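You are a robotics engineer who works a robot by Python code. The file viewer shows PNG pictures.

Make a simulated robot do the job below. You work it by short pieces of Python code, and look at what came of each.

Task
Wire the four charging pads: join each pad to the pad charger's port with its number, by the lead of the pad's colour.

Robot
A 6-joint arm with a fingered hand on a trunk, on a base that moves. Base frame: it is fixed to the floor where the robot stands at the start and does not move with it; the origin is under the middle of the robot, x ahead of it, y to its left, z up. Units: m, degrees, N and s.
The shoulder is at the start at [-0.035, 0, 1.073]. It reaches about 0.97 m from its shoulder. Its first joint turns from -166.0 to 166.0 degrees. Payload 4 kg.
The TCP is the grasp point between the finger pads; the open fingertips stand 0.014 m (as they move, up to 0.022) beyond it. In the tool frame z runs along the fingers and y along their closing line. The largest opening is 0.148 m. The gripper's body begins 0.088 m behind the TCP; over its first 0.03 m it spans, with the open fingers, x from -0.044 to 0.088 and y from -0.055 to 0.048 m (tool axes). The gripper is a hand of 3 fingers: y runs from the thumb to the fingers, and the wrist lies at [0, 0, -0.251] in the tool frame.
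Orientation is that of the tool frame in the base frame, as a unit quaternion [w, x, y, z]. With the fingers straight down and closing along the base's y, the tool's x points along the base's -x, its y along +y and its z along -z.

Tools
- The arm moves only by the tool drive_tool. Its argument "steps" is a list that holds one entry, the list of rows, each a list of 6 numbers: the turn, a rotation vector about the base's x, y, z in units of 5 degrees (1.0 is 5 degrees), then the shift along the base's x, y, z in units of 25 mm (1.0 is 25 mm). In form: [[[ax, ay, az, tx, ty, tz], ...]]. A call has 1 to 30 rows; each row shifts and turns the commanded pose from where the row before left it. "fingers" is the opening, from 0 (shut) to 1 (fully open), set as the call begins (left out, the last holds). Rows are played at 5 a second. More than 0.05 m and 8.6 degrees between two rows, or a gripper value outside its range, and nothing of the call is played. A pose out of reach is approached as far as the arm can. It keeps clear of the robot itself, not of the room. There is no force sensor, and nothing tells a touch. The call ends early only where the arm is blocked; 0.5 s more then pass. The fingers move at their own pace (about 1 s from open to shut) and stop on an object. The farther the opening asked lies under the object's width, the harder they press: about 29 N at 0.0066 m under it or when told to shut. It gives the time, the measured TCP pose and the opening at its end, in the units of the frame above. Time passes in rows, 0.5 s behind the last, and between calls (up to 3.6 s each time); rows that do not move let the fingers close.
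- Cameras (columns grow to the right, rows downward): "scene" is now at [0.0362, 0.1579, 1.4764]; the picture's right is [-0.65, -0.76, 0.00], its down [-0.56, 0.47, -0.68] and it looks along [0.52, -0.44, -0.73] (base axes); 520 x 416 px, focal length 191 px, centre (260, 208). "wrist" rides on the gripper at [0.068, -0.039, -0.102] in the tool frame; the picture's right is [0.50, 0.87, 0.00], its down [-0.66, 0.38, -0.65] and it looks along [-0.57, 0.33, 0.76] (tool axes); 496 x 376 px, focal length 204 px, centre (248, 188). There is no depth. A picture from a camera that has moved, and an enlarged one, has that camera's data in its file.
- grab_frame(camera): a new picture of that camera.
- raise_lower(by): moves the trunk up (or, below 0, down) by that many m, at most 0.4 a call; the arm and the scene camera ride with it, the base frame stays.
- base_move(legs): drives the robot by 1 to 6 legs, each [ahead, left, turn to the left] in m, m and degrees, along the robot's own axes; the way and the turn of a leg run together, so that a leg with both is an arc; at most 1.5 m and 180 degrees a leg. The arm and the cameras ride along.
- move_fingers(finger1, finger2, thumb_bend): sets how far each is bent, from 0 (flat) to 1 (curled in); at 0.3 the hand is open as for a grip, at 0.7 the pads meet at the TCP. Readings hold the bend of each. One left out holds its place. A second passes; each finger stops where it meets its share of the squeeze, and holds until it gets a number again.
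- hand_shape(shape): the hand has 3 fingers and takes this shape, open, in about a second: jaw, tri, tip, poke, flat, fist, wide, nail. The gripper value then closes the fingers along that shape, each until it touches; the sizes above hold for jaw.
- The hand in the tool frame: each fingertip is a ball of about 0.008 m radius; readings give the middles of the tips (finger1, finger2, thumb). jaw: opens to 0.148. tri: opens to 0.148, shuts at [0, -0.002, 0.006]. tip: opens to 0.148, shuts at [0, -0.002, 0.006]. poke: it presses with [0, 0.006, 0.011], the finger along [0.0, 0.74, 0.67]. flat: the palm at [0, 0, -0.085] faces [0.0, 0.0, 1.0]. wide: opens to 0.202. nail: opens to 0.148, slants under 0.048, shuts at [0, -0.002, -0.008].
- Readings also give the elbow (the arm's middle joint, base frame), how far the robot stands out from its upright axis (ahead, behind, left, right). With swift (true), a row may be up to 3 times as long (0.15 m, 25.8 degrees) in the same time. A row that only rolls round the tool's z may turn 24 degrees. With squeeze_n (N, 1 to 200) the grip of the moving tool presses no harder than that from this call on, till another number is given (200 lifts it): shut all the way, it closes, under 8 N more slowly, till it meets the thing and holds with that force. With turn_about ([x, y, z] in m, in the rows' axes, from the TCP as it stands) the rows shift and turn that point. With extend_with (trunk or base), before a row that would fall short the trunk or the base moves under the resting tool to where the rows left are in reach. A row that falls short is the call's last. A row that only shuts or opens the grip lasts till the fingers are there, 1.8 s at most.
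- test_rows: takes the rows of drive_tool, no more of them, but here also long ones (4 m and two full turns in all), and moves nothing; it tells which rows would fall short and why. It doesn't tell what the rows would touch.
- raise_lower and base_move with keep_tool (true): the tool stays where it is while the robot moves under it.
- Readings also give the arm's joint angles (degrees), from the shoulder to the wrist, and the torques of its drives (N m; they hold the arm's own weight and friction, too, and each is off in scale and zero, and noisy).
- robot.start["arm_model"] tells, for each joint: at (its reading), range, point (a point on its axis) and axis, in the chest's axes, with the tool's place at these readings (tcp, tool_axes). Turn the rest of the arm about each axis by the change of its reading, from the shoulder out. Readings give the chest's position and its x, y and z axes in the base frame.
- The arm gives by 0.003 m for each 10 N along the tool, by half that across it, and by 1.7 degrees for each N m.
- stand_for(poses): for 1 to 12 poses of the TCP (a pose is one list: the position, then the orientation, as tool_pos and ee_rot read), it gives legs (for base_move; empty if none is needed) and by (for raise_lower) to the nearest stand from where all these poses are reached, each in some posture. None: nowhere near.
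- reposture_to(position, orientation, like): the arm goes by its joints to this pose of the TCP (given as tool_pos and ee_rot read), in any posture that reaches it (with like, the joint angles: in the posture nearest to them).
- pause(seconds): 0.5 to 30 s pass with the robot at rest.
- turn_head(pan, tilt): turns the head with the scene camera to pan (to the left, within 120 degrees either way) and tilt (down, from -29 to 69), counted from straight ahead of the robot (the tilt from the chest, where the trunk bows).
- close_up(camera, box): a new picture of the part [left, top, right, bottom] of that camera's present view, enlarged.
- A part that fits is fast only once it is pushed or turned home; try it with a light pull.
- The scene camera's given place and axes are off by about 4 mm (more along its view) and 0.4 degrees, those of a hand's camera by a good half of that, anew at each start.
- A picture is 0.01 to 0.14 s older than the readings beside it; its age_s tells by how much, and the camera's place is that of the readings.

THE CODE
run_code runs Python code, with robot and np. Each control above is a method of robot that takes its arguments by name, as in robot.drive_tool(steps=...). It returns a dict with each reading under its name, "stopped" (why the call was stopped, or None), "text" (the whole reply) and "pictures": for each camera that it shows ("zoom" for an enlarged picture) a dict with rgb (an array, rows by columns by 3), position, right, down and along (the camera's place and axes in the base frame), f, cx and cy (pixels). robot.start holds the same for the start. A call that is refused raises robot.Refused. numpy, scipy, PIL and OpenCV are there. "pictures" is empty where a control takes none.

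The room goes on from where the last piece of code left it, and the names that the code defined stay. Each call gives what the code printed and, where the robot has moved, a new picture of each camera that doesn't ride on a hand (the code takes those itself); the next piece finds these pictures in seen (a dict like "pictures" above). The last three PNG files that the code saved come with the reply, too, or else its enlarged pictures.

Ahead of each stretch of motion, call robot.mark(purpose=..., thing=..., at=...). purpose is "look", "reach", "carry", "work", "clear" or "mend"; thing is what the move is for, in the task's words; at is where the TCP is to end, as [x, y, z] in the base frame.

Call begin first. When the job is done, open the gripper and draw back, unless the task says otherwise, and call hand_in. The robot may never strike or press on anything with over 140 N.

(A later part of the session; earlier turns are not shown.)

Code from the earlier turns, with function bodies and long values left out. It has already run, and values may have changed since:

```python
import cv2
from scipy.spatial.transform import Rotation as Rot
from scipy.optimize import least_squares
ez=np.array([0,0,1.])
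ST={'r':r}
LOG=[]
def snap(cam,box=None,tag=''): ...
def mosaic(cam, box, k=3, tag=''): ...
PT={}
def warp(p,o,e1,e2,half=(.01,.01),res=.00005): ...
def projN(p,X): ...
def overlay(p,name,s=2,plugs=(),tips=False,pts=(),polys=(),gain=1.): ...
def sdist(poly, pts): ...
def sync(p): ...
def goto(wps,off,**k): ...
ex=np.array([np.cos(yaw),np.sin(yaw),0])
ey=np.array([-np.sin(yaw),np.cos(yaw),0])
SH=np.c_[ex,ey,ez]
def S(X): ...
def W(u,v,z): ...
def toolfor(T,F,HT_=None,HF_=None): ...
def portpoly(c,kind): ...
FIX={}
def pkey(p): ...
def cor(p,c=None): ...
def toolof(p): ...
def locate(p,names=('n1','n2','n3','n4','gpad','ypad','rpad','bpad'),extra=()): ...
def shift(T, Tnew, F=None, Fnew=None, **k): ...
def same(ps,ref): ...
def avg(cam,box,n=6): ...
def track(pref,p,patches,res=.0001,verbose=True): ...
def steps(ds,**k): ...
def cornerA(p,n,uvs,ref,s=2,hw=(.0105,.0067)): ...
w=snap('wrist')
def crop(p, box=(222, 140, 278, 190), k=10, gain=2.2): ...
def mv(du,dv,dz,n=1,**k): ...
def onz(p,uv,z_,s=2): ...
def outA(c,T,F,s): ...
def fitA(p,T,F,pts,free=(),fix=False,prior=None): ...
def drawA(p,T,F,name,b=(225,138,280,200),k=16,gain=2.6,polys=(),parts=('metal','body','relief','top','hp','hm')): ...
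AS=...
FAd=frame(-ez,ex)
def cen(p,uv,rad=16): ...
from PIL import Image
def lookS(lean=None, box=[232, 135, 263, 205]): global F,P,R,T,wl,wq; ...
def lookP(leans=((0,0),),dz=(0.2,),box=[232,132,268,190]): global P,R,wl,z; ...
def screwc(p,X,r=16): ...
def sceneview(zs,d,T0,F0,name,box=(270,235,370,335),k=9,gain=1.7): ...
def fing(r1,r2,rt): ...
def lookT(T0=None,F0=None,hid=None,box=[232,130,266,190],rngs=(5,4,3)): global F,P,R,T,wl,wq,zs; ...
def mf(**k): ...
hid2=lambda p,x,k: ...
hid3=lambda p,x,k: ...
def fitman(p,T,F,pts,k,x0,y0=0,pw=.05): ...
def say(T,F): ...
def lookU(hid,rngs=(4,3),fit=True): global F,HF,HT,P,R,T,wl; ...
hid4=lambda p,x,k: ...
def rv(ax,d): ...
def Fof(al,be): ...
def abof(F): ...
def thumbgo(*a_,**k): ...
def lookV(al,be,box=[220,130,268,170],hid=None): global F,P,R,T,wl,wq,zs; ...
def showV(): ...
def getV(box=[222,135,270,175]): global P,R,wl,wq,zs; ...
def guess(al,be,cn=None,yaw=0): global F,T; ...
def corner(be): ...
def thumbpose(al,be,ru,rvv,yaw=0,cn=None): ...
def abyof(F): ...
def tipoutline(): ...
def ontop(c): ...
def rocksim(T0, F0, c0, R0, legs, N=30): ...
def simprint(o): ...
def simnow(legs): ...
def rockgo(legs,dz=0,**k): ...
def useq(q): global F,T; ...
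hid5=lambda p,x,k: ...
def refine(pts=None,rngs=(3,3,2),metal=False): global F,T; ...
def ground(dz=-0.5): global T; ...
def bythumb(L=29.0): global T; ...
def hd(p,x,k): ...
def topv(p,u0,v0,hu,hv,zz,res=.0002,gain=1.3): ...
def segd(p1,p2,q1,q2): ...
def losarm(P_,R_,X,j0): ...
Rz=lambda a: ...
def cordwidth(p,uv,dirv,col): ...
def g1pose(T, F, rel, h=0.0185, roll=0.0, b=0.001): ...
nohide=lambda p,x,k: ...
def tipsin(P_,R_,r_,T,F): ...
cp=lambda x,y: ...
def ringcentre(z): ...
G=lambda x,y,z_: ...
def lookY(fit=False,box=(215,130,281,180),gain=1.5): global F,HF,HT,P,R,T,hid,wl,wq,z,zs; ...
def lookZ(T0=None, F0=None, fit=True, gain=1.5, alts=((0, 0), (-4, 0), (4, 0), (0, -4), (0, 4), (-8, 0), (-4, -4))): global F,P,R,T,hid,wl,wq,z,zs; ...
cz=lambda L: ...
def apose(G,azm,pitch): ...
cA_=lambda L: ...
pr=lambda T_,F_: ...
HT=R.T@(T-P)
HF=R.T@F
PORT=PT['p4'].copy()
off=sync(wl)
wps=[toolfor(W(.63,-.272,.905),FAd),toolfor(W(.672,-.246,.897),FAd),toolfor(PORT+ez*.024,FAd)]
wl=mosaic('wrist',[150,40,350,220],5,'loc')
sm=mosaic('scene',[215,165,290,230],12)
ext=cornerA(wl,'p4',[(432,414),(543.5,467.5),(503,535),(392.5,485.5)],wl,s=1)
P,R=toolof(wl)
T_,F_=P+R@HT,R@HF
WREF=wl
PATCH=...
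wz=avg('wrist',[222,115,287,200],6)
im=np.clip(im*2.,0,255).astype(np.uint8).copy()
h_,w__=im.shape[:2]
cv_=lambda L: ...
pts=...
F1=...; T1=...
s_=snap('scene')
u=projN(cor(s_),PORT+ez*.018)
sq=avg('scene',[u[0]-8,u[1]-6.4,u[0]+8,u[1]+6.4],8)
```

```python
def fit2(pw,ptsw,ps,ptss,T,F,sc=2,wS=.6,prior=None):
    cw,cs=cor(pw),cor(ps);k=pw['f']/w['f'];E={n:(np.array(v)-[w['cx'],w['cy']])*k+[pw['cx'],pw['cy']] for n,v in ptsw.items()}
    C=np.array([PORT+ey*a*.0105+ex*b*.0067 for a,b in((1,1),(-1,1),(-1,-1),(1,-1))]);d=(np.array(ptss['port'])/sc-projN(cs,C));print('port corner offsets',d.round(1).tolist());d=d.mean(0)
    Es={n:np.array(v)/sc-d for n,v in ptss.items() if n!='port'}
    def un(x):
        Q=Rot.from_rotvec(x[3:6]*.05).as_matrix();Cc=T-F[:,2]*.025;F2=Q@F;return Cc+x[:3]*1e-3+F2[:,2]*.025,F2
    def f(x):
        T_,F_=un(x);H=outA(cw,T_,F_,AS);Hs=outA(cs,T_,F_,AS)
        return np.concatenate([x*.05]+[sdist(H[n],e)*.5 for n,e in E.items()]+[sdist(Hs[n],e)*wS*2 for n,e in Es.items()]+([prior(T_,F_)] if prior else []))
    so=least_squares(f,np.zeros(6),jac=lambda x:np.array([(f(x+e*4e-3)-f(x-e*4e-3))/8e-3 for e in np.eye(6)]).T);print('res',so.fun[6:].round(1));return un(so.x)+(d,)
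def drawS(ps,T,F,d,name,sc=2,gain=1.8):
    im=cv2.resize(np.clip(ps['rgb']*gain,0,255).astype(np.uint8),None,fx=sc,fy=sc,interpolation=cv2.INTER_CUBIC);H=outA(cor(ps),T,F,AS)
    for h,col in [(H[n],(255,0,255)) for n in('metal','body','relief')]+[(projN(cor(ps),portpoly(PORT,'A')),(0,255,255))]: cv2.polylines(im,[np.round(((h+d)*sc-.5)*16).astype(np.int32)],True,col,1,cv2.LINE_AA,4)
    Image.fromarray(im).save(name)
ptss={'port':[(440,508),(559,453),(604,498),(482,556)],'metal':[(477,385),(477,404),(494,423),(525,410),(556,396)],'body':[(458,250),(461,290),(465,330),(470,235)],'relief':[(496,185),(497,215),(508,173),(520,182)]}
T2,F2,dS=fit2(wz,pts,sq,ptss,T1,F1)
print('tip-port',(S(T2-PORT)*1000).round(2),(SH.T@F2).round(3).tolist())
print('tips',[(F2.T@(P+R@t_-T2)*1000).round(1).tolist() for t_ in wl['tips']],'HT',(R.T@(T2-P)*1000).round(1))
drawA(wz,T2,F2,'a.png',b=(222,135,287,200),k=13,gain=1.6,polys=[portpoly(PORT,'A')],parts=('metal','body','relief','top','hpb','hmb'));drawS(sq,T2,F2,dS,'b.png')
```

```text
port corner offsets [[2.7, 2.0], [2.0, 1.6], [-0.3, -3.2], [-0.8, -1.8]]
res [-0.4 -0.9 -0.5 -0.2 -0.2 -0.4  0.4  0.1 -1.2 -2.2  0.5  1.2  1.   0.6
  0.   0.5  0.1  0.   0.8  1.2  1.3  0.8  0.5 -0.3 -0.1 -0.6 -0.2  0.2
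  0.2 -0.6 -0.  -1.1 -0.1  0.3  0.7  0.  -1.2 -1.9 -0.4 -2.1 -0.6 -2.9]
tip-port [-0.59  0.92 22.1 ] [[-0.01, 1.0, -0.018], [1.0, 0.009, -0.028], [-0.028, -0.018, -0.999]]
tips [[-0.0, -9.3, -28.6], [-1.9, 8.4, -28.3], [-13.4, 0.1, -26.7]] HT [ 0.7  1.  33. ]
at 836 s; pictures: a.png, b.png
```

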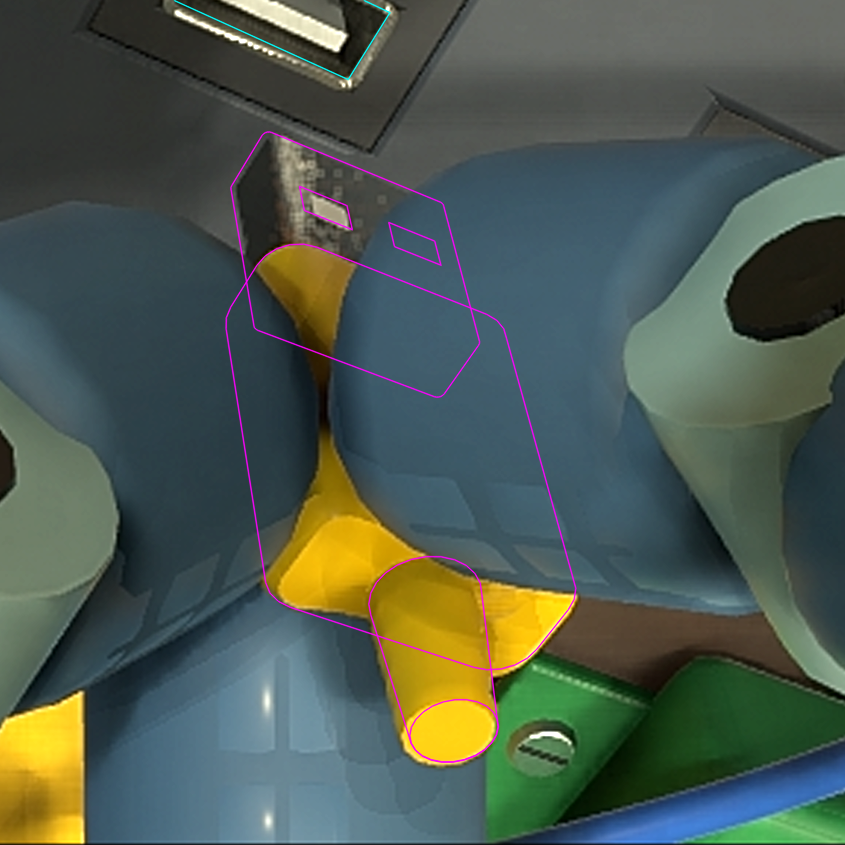

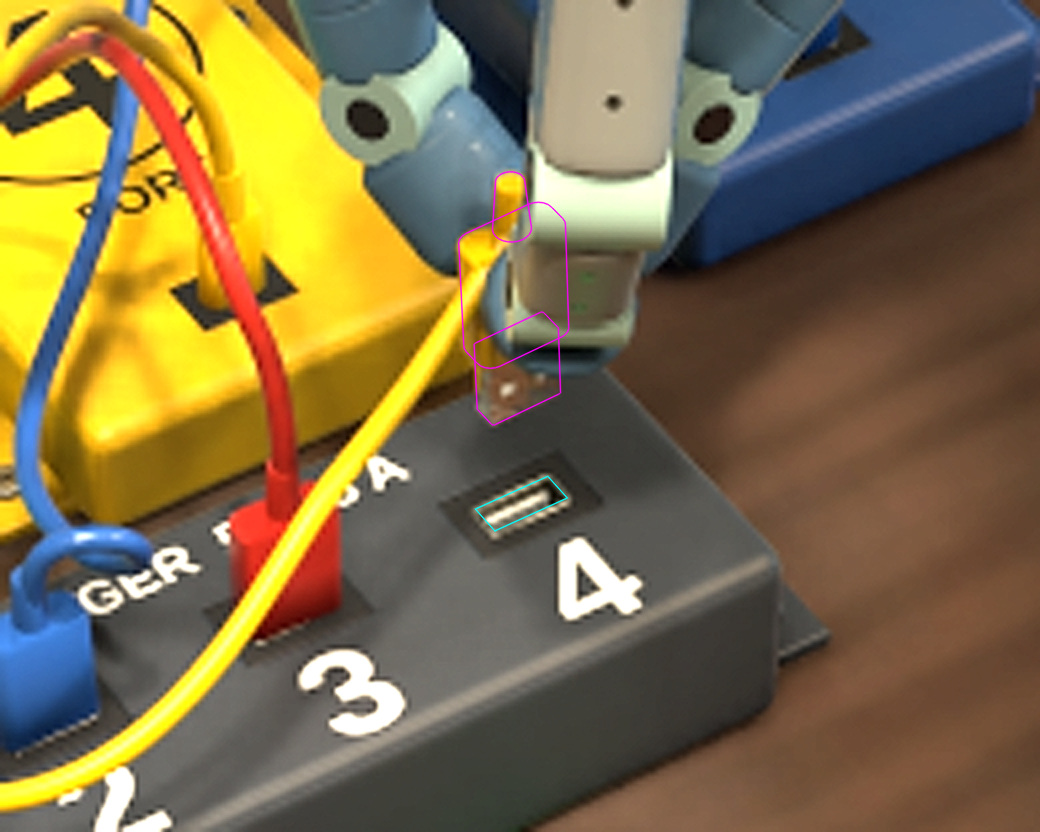

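```python
T=.75*T2+.25*T1;F=Rot.from_matrix([F2,F1]).mean([.7,.3]).as_matrix();HT=R.T@(T-P);HF=R.T@F
print(HT,(S(T-PORT)*1000).round(2))
shift(T,PORT+ez*.0025+ex*.0001,F,FAd,vmax=.006)
def lk4(zs=.012):
    global wz,wl,P,R,sq
    for i in range(3): snap('wrist');LOG.pop()
    wz=avg('wrist',[222,130,287,200],6);wl=mosaic('wrist',[150,40,350,260],5,'loc');same([wz],wl);track(WREF,wl,PATCH);P,R=toolof(wl)
    T_,F_=P+R@HT,R@HF;print('tip-port if the grip is unchanged',(S(T_-PORT)*1000).round(2),(SH.T@F_).round(3).tolist(),'tq',ST['r']['joint torques'][1:4:2])
    drawA(wz,T_,F_,'a.png',b=(222,133,287,200),k=13,polys=[portpoly(PORT,'A')],gain=1.9,parts=('metal','body','relief','top','hpb','hmb'))
    sq=avg('scene',[u4[0]-8,u4[1]-6.4,u4[0]+8,u4[1]+6.4],8);drawS(sq,T_,F_,dS,'b.png');Image.fromarray(crop(wz,(225,135,265,170),22,2.4)).save('c.png')
    return T_,F_
u4=projN(cor(s_),PORT+ez*.018)
T_,F_=lk4()
```

```text
[0.0009 0.001  0.0326] [-0.76  0.84 22.54]
rows 4 t 837.2 pos [ 0.6483 -0.3331  0.8724] err mm [ 2.4 -0.8  0.1] deg [ 0.18  0.25 -0.39] j [28.3, 41.9, 0.0, 73.1, 13.7, 60.3, -117.2] tq [2.62, -21.83, 0.36, -7.02, 0.17, -0.11, -0.05] bend [0.69, 0.7, 0.69] tips [[0.0099, 0.005, 0.0047], [-0.0078, 0.0033, 0.0048], [0.0003, -0.0084, 0.0047]]
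located by ['4', '3', 's1', 's2'] shift mm [-0.73  0.48  0.48] [-0.01  0.    0.06] res [-0.02  0.04  0.03 -0.04 -0.04  0.01  0.03 -0.01]
located by ['4', '3', 's1', 's2'] shift mm [-0.72  0.47  0.49] [-0.    0.01  0.06] res [-0.02  0.04  0.03 -0.04 -0.03  0.01  0.02 -0.01]
[('4', 0.99), ('3', 0.8), ('s1', 0.97), ('s2', 0.97), ('ys', 0.1, 'no')]
tip-port if the grip is unchanged [1.11 0.74 3.46] [[-0.0, 1.0, -0.005], [1.0, 0.0, 0.001], [0.001, -0.005, -1.0]] tq [-21.83, -7.02]
at 837 s; pictures: scene, a.png, b.png, c.png
```

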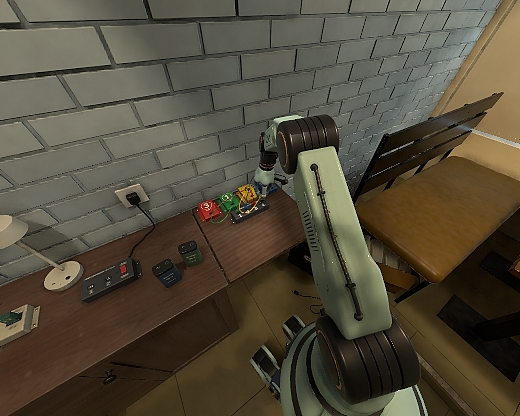

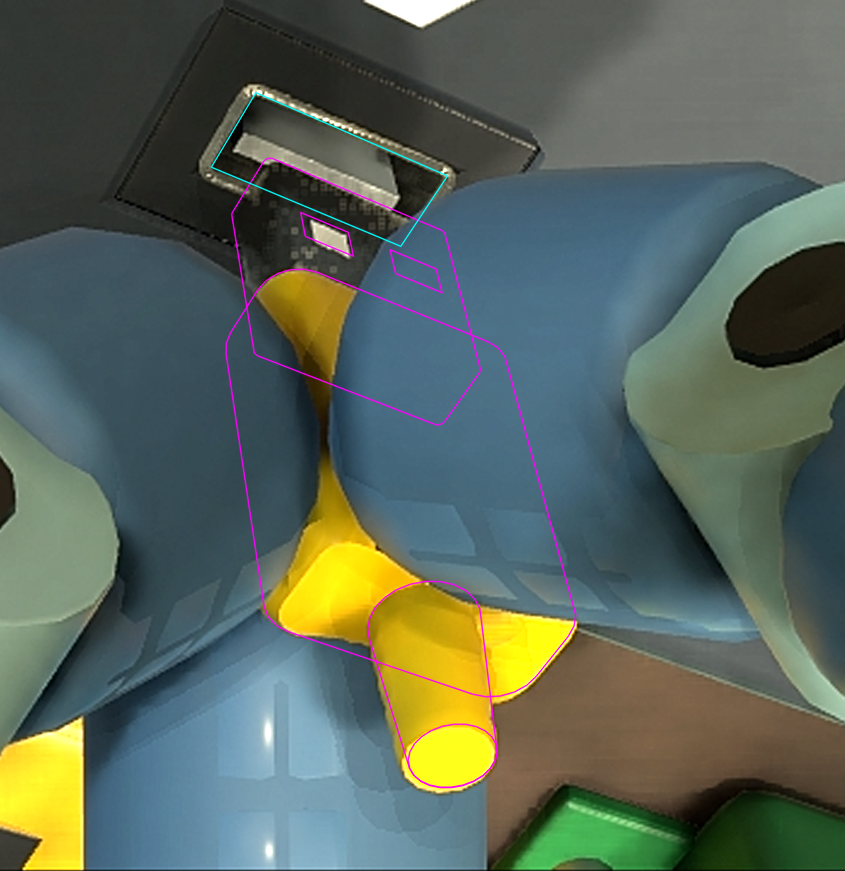

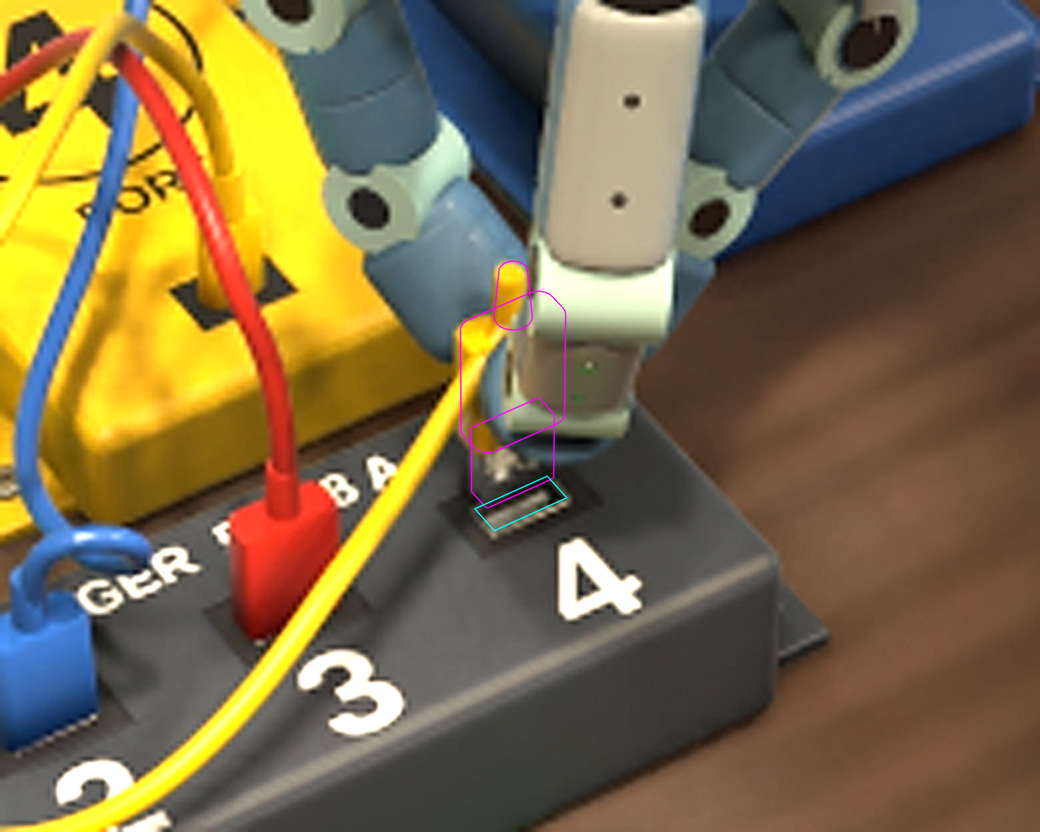

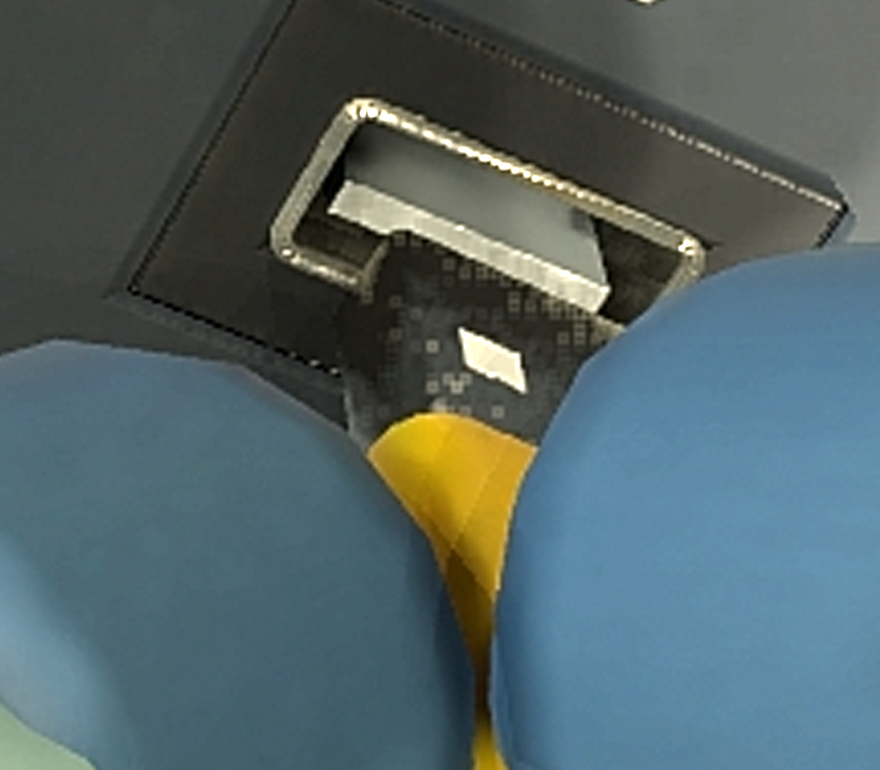

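```python
mv(-1.1,-.8,-2.3,2)
T_,F_=lk4()
```

```text
None t 837.8 [0.6469, -0.3343, 0.8684] tq [2.47, -21.91, 0.3, -6.72, 0.14, -0.09, 0.01] tips [[0.0099, 0.005, 0.0047], [-0.0078, 0.0033, 0.0048], [0.0003, -0.0084, 0.0047]]
located by ['4', '3', 's1', 's2'] shift mm [0.63 1.24 0.98] [-0.02 -0.04  0.08] res [ 0.01  0.01  0.02 -0.05 -0.04  0.02  0.01  0.02]
located by ['4', '3', 's1', 's2'] shift mm [0.65 1.22 0.96] [-0.01 -0.04  0.08] res [-0.01 -0.    0.03 -0.04 -0.02  0.02  0.01  0.02]
[('4', 0.99), ('3', 0.78), ('s1', 0.96), ('s2', 0.95), ('ys', 0.04, 'no')]
tip-port if the grip is unchanged [ 0.38 -0.72  1.22] [[-0.001, 1.0, -0.007], [1.0, 0.001, 0.001], [0.001, -0.007, -1.0]] tq [-21.91, -6.72]
at 838 s; pictures: scene, a.png, b.png, c.png
```

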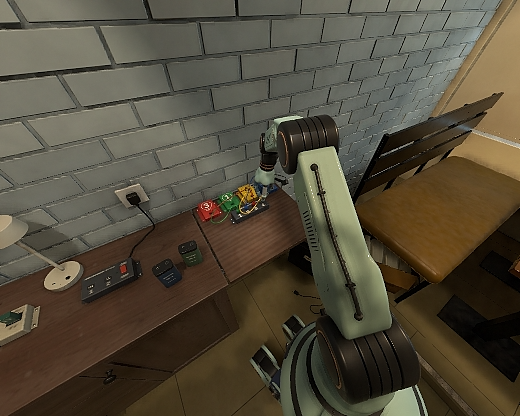

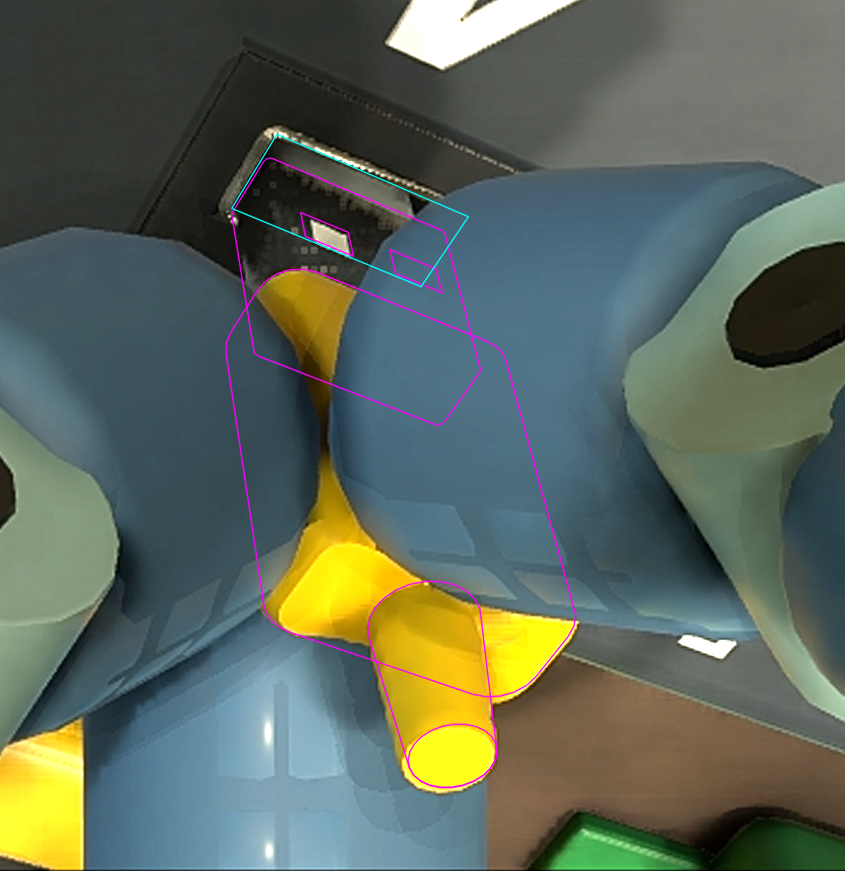

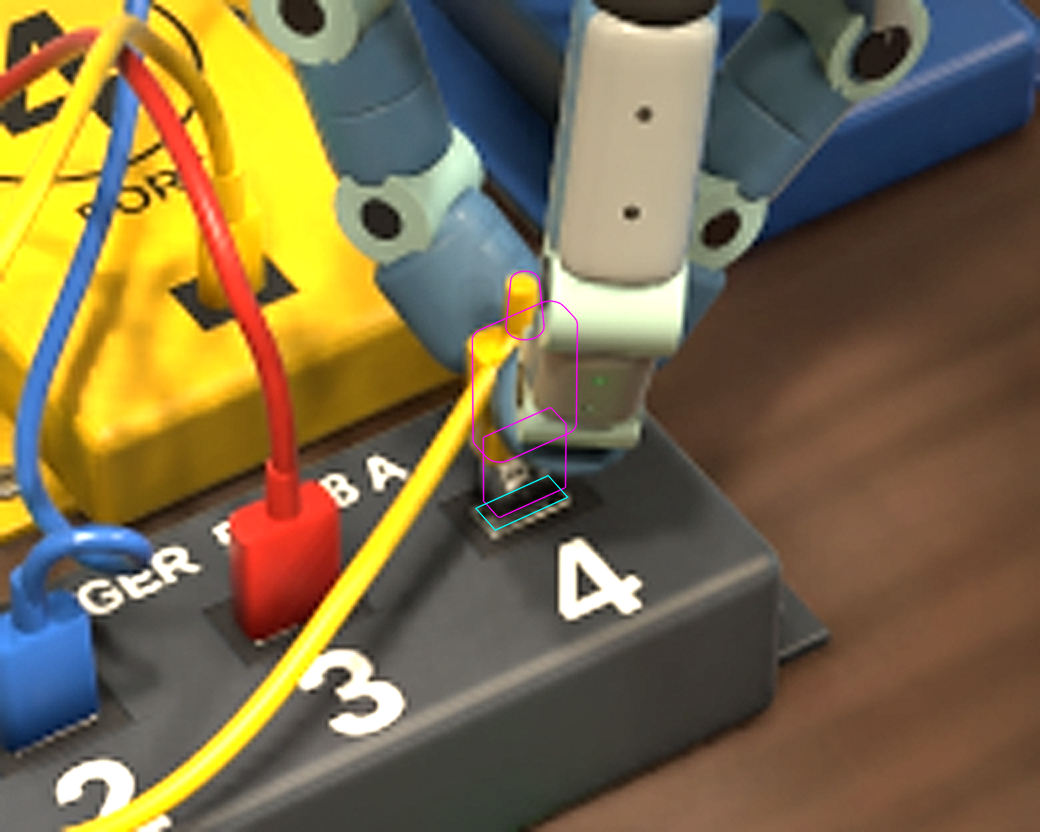

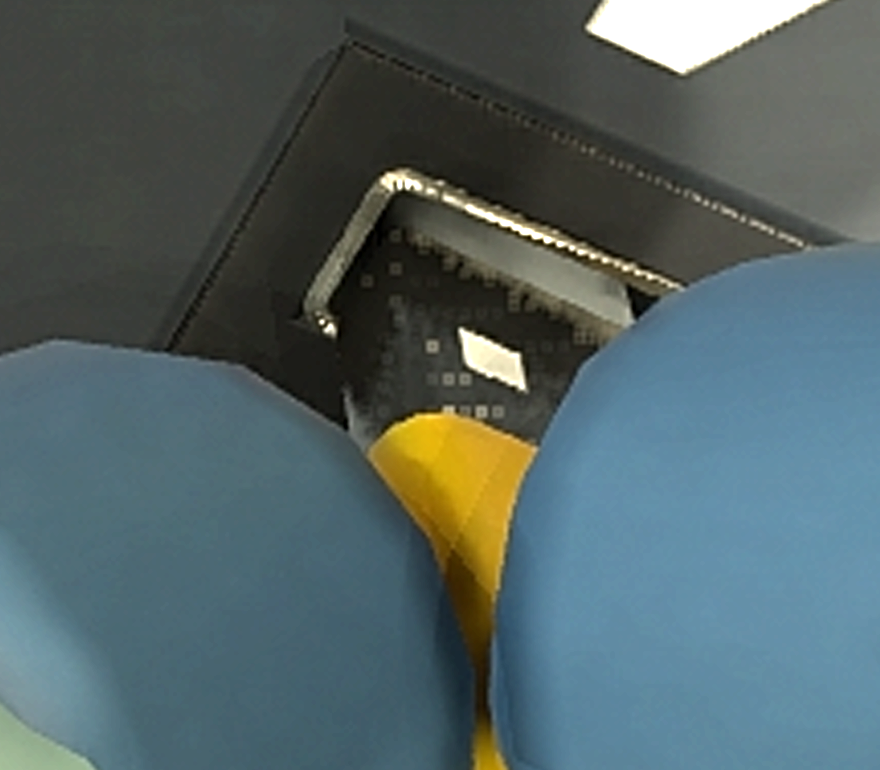

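```python
mv(-.45,.7,-.9,2)
T_,F_=lk4()
```

```text
None t 838.5 [0.6452, -0.3337, 0.8689] tq [2.32, -22.48, 0.34, -6.55, 0.1, -0.05, 0.01] tips [[0.0099, 0.005, 0.0047], [-0.0078, 0.0033, 0.0048], [0.0003, -0.0084, 0.0047]]
located by ['4', '3', 's1', 's2'] shift mm [0.74 1.83 0.74] [ 0.   -0.03  0.07] res [-0.01  0.02  0.02 -0.04 -0.02  0.01  0.02  0.02]
located by ['4', '3', 's1', 's2'] shift mm [0.76 1.83 0.73] [ 0.01 -0.03  0.06] res [-0.02  0.02  0.02 -0.04 -0.02  0.01  0.02  0.01]
[('4', 0.99), ('3', 0.74), ('s1', 0.97), ('s2', 0.97), ('ys', 0.08, 'no')]
tip-port if the grip is unchanged [-1.17  0.19  0.06] [[-0.001, 1.0, -0.006], [1.0, 0.001, 0.0], [0.0, -0.006, -1.0]] tq [-22.48, -6.55]
at 839 s; pictures: scene, a.png, b.png, c.png
```

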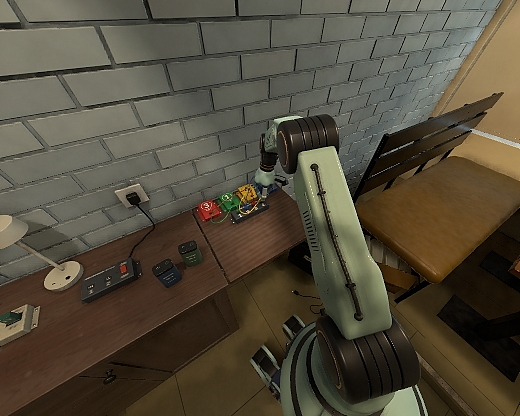

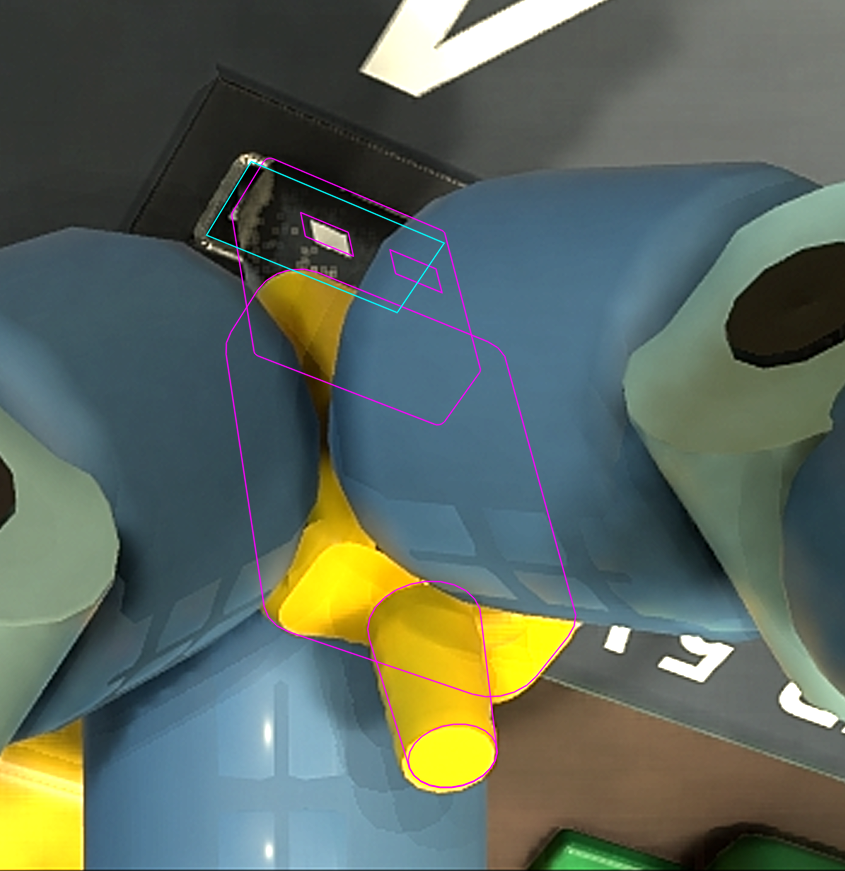

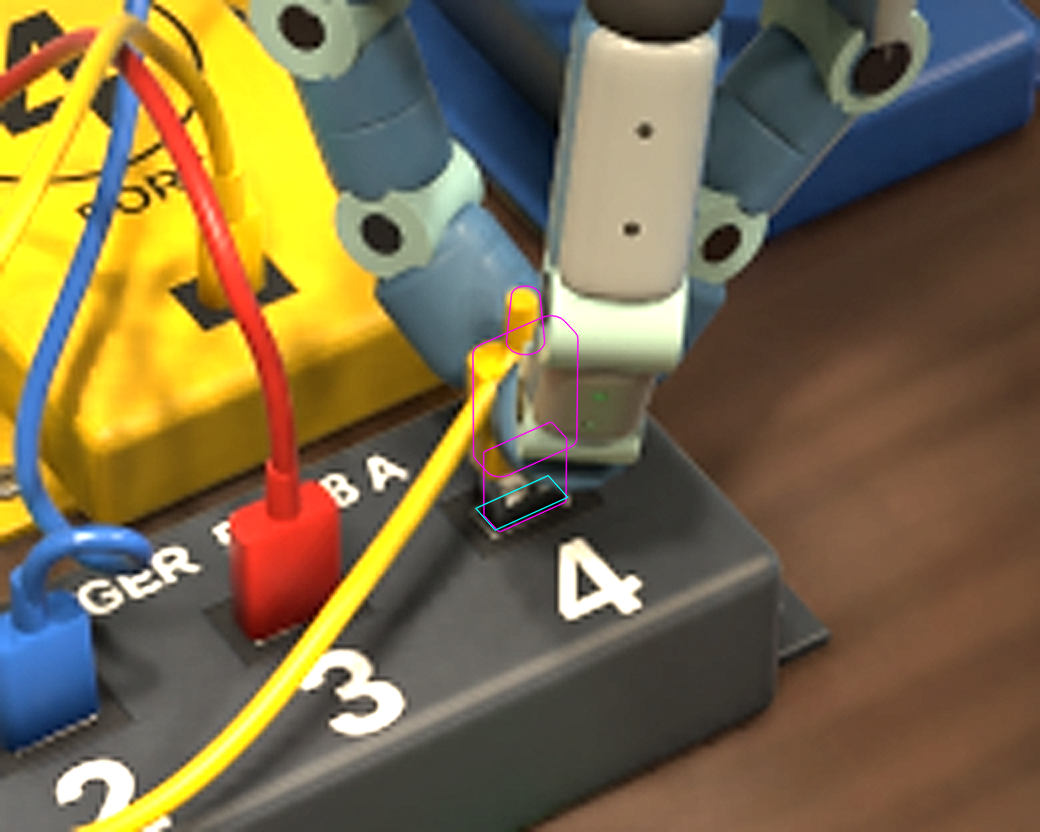

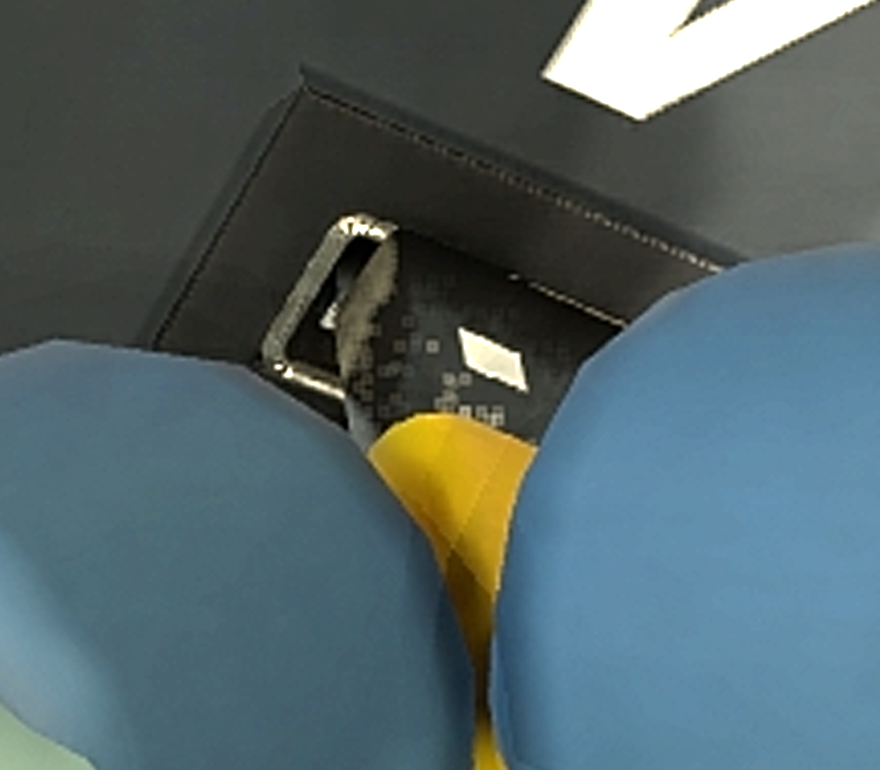

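```python
mv(.9,-.2,.15,2)
T_,F_=lk4()
```

```text
None t 839.2 [0.6458, -0.3339, 0.869] tq [2.49, -21.54, 0.21, -6.92, 0.09, 0.02, 0.03] tips [[0.0099, 0.005, 0.0047], [-0.0078, 0.0033, 0.0048], [0.0003, -0.0084, 0.0047]]
located by ['4', '3', 's1', 's2'] shift mm [0.01 0.08 0.12] [-0.02 -0.03  0.12] res [-0.05  0.02  0.06 -0.07 -0.04  0.02  0.03  0.02]
located by ['4', '3', 's1', 's2'] shift mm [-0.01  0.08  0.14] [-0.02 -0.03  0.11] res [-0.04  0.01  0.05 -0.06 -0.04  0.03  0.03  0.02]
[('4', 0.98), ('3', 0.75), ('s1', 0.96), ('s2', 0.96), ('ys', 0.08, 'no')]
tip-port if the grip is unchanged [-0.52 -0.13  0.17] [[0.001, 1.0, -0.005], [1.0, -0.001, -0.0], [-0.0, -0.005, -1.0]] tq [-21.54, -6.92]
at 839 s; pictures: scene, a.png, b.png, c.png
```

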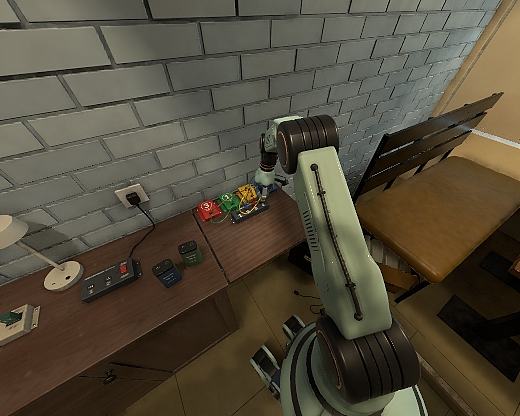

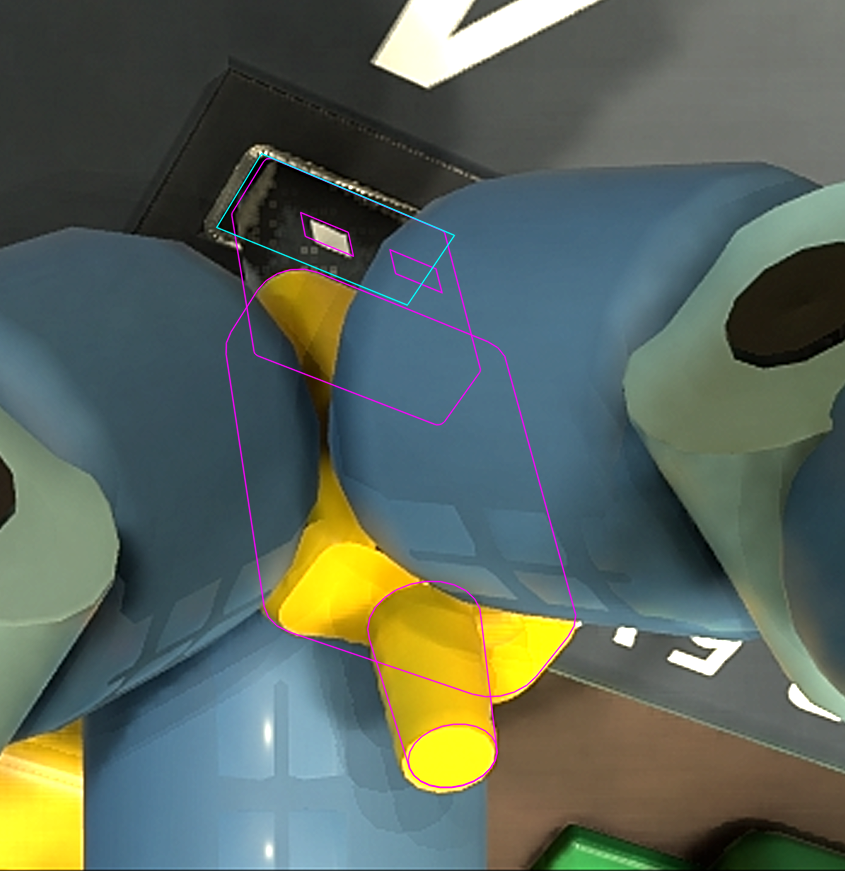

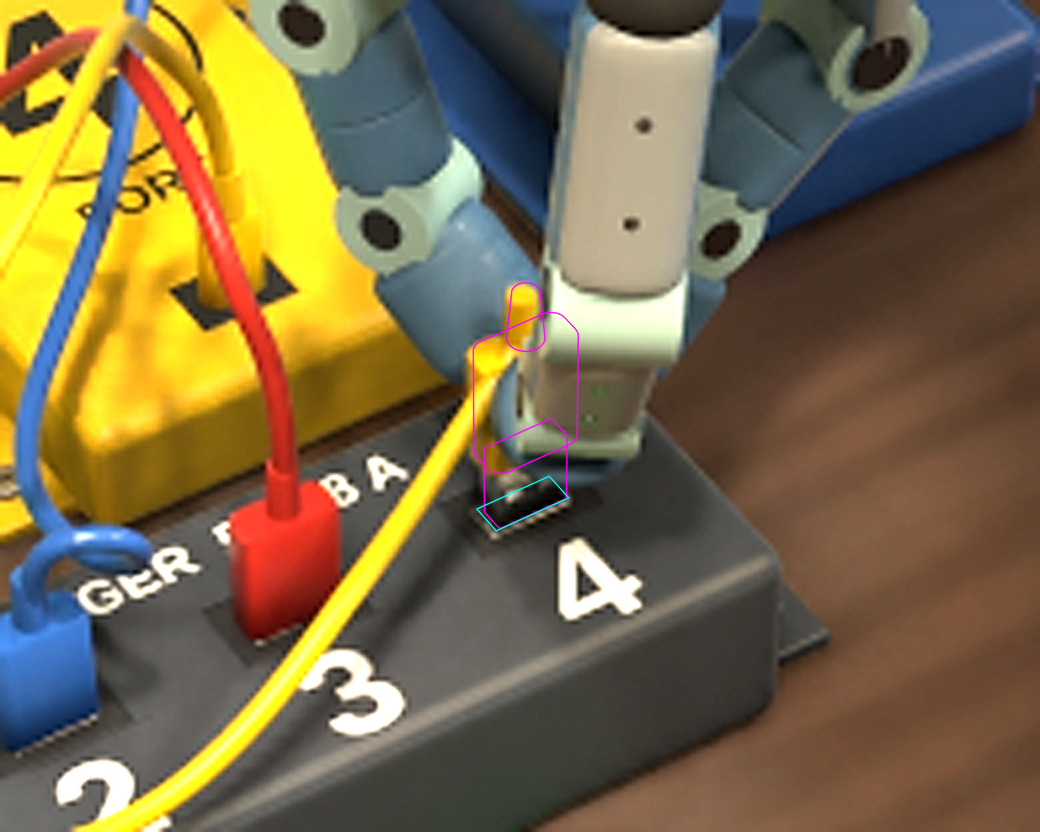

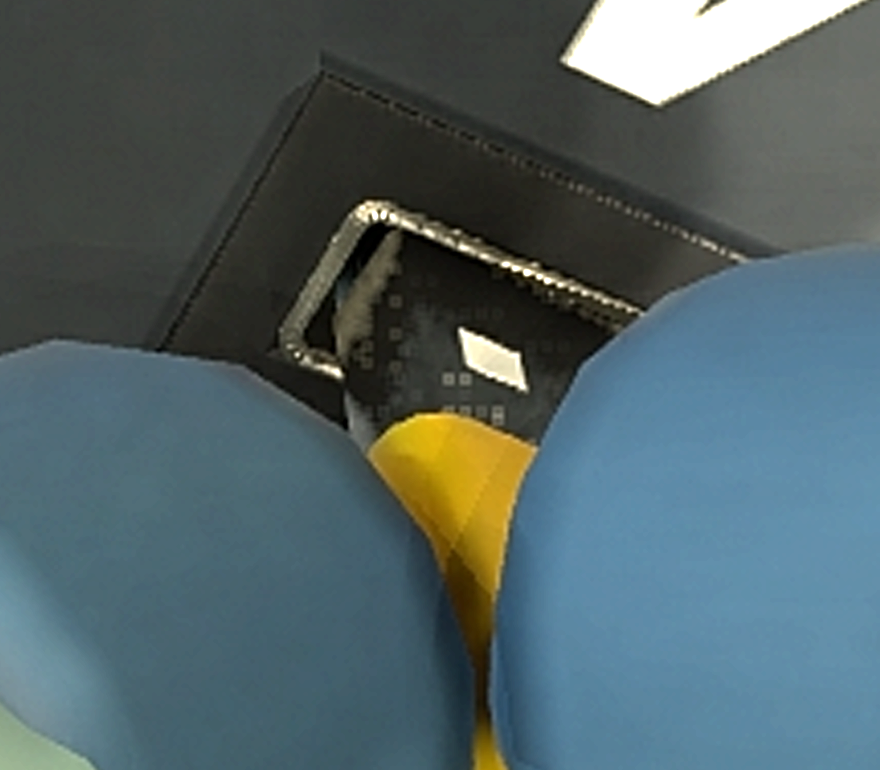

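```python
steps([(ex*.45-ez*.2)*.001,-ez*.0009,-ez*.0009])
T_,F_=lk4()
```

```text
None t 840.0 [0.6457, -0.3339, 0.8678] tq [2.32, -20.44, 0.12, -6.5, 0.07, -0.11, -0.06] tips [[0.0099, 0.005, 0.0047], [-0.0078, 0.0033, 0.0048], [0.0003, -0.0084, 0.0047]]
located by ['4', '3', 's1', 's2'] shift mm [-0.68  1.09  0.19] [-0.03 -0.04  0.11] res [ 0.01 -0.01  0.03 -0.06 -0.04  0.03  0.01  0.04]
located by ['4', '3', 's1', 's2'] shift mm [-0.68  1.1   0.2 ] [-0.03 -0.04  0.11] res [ 0.01 -0.    0.02 -0.06 -0.03  0.03  0.    0.04]
[('4', 0.98), ('3', 0.76), ('s1', 0.96), ('s2', 0.95), ('ys', 0.08, 'no')]
tip-port if the grip is unchanged [-0.29 -0.32 -0.62] [[-0.001, 1.0, -0.007], [1.0, 0.001, 0.001], [0.001, -0.007, -1.0]] tq [-20.44, -6.5]
at 840 s; pictures: scene, a.png, b.png, c.png
```

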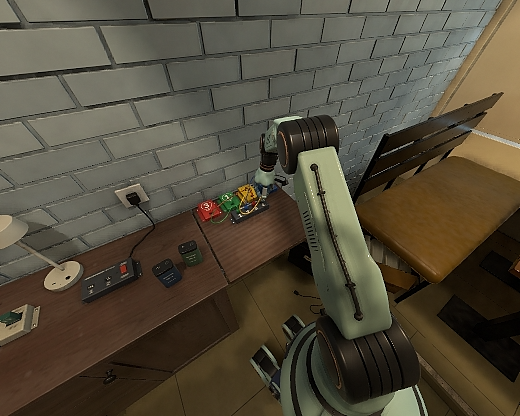

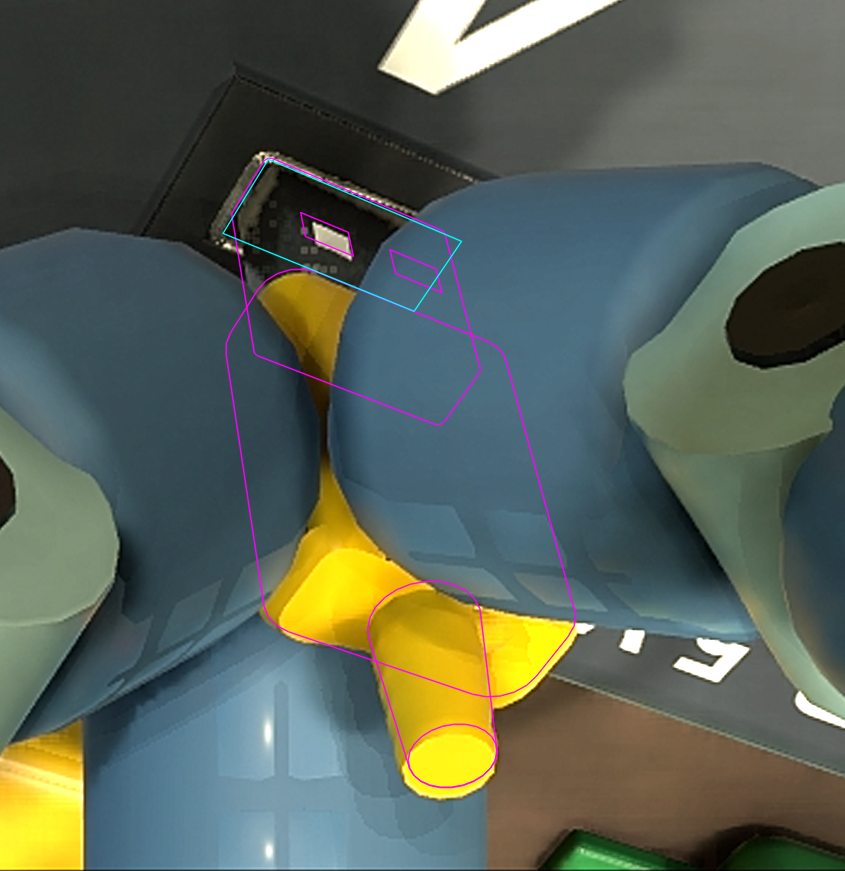

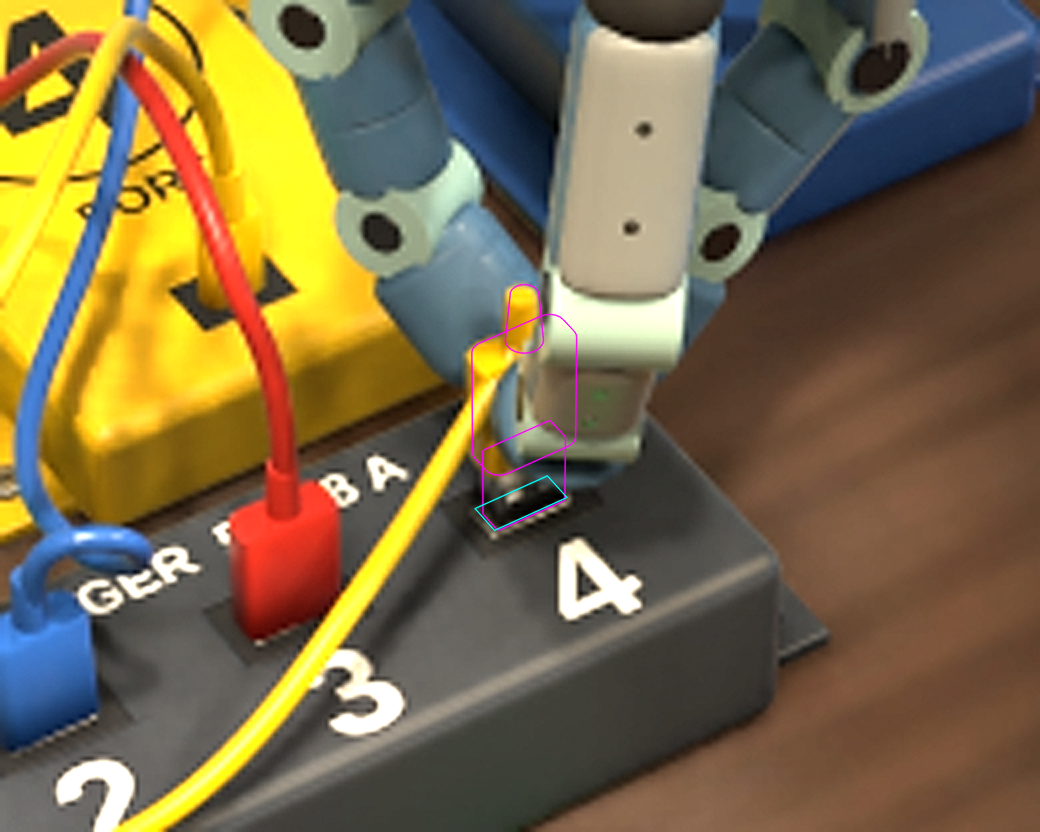

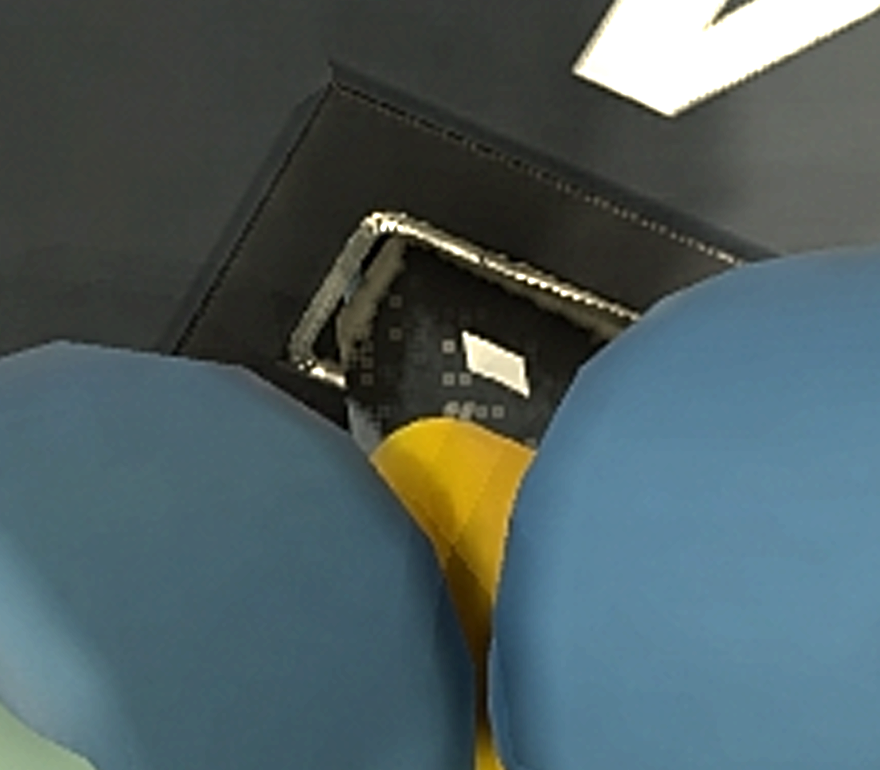

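```python
wz2=avg('wrist',[228,135,268,165],12);same([wz2],wl)
def rect(p,zc,gain,c=PORT,res=.00002,hv=.009,hu=.0055):
    im=warp(p,c+ez*zc,-ey,-ex,(hv,hu),res).astype(float);im=(np.clip(im*gain/255,0,1)**.6*255).astype(np.uint8).copy();h_,w__=im.shape[:2]
    for k in range(-9,10):
        x=int(w__/2-k*.001/res);cv2.line(im,(x,0),(x,8),(255,255,0),1);cv2.putText(im,str(k),(x-6,22),0,.4,(255,255,0),1)
    for k in range(-5,6):
        y=int(h_/2-k*.001/res);cv2.line(im,(0,y),(8,y),(255,255,0),1);cv2.putText(im,str(k),(10,y+4),0,.4,(255,255,0),1)
    return im
Image.fromarray(np.vstack([rect(WREF,0,1.5),rect(wz2,0,2.5)])).save('a.png')
zs=[p for p in LOG if p['cam']=='wrist' and p['t']>835 and p['rgb'].shape[:2]==(376,496) and p['f']>1000]
print([(p['t'],round(p['f'])) for p in zs])
Image.fromarray(np.vstack([np.hstack([(np.clip(crop(p,(235,138,262,158),18,1.)/255*2.2,0,1)**.6*255).astype(np.uint8) for p in pr_]) for pr_ in (zs[0:2],zs[2:4],zs[-2:])])).save('b.png')
```

```text
[(837.2, 1097), (837.8, 1097), (838.5, 1097), (839.2, 1097), (840.0, 1097), (840.0, 2533)]
at 840 s; pictures: a.png, b.png
```

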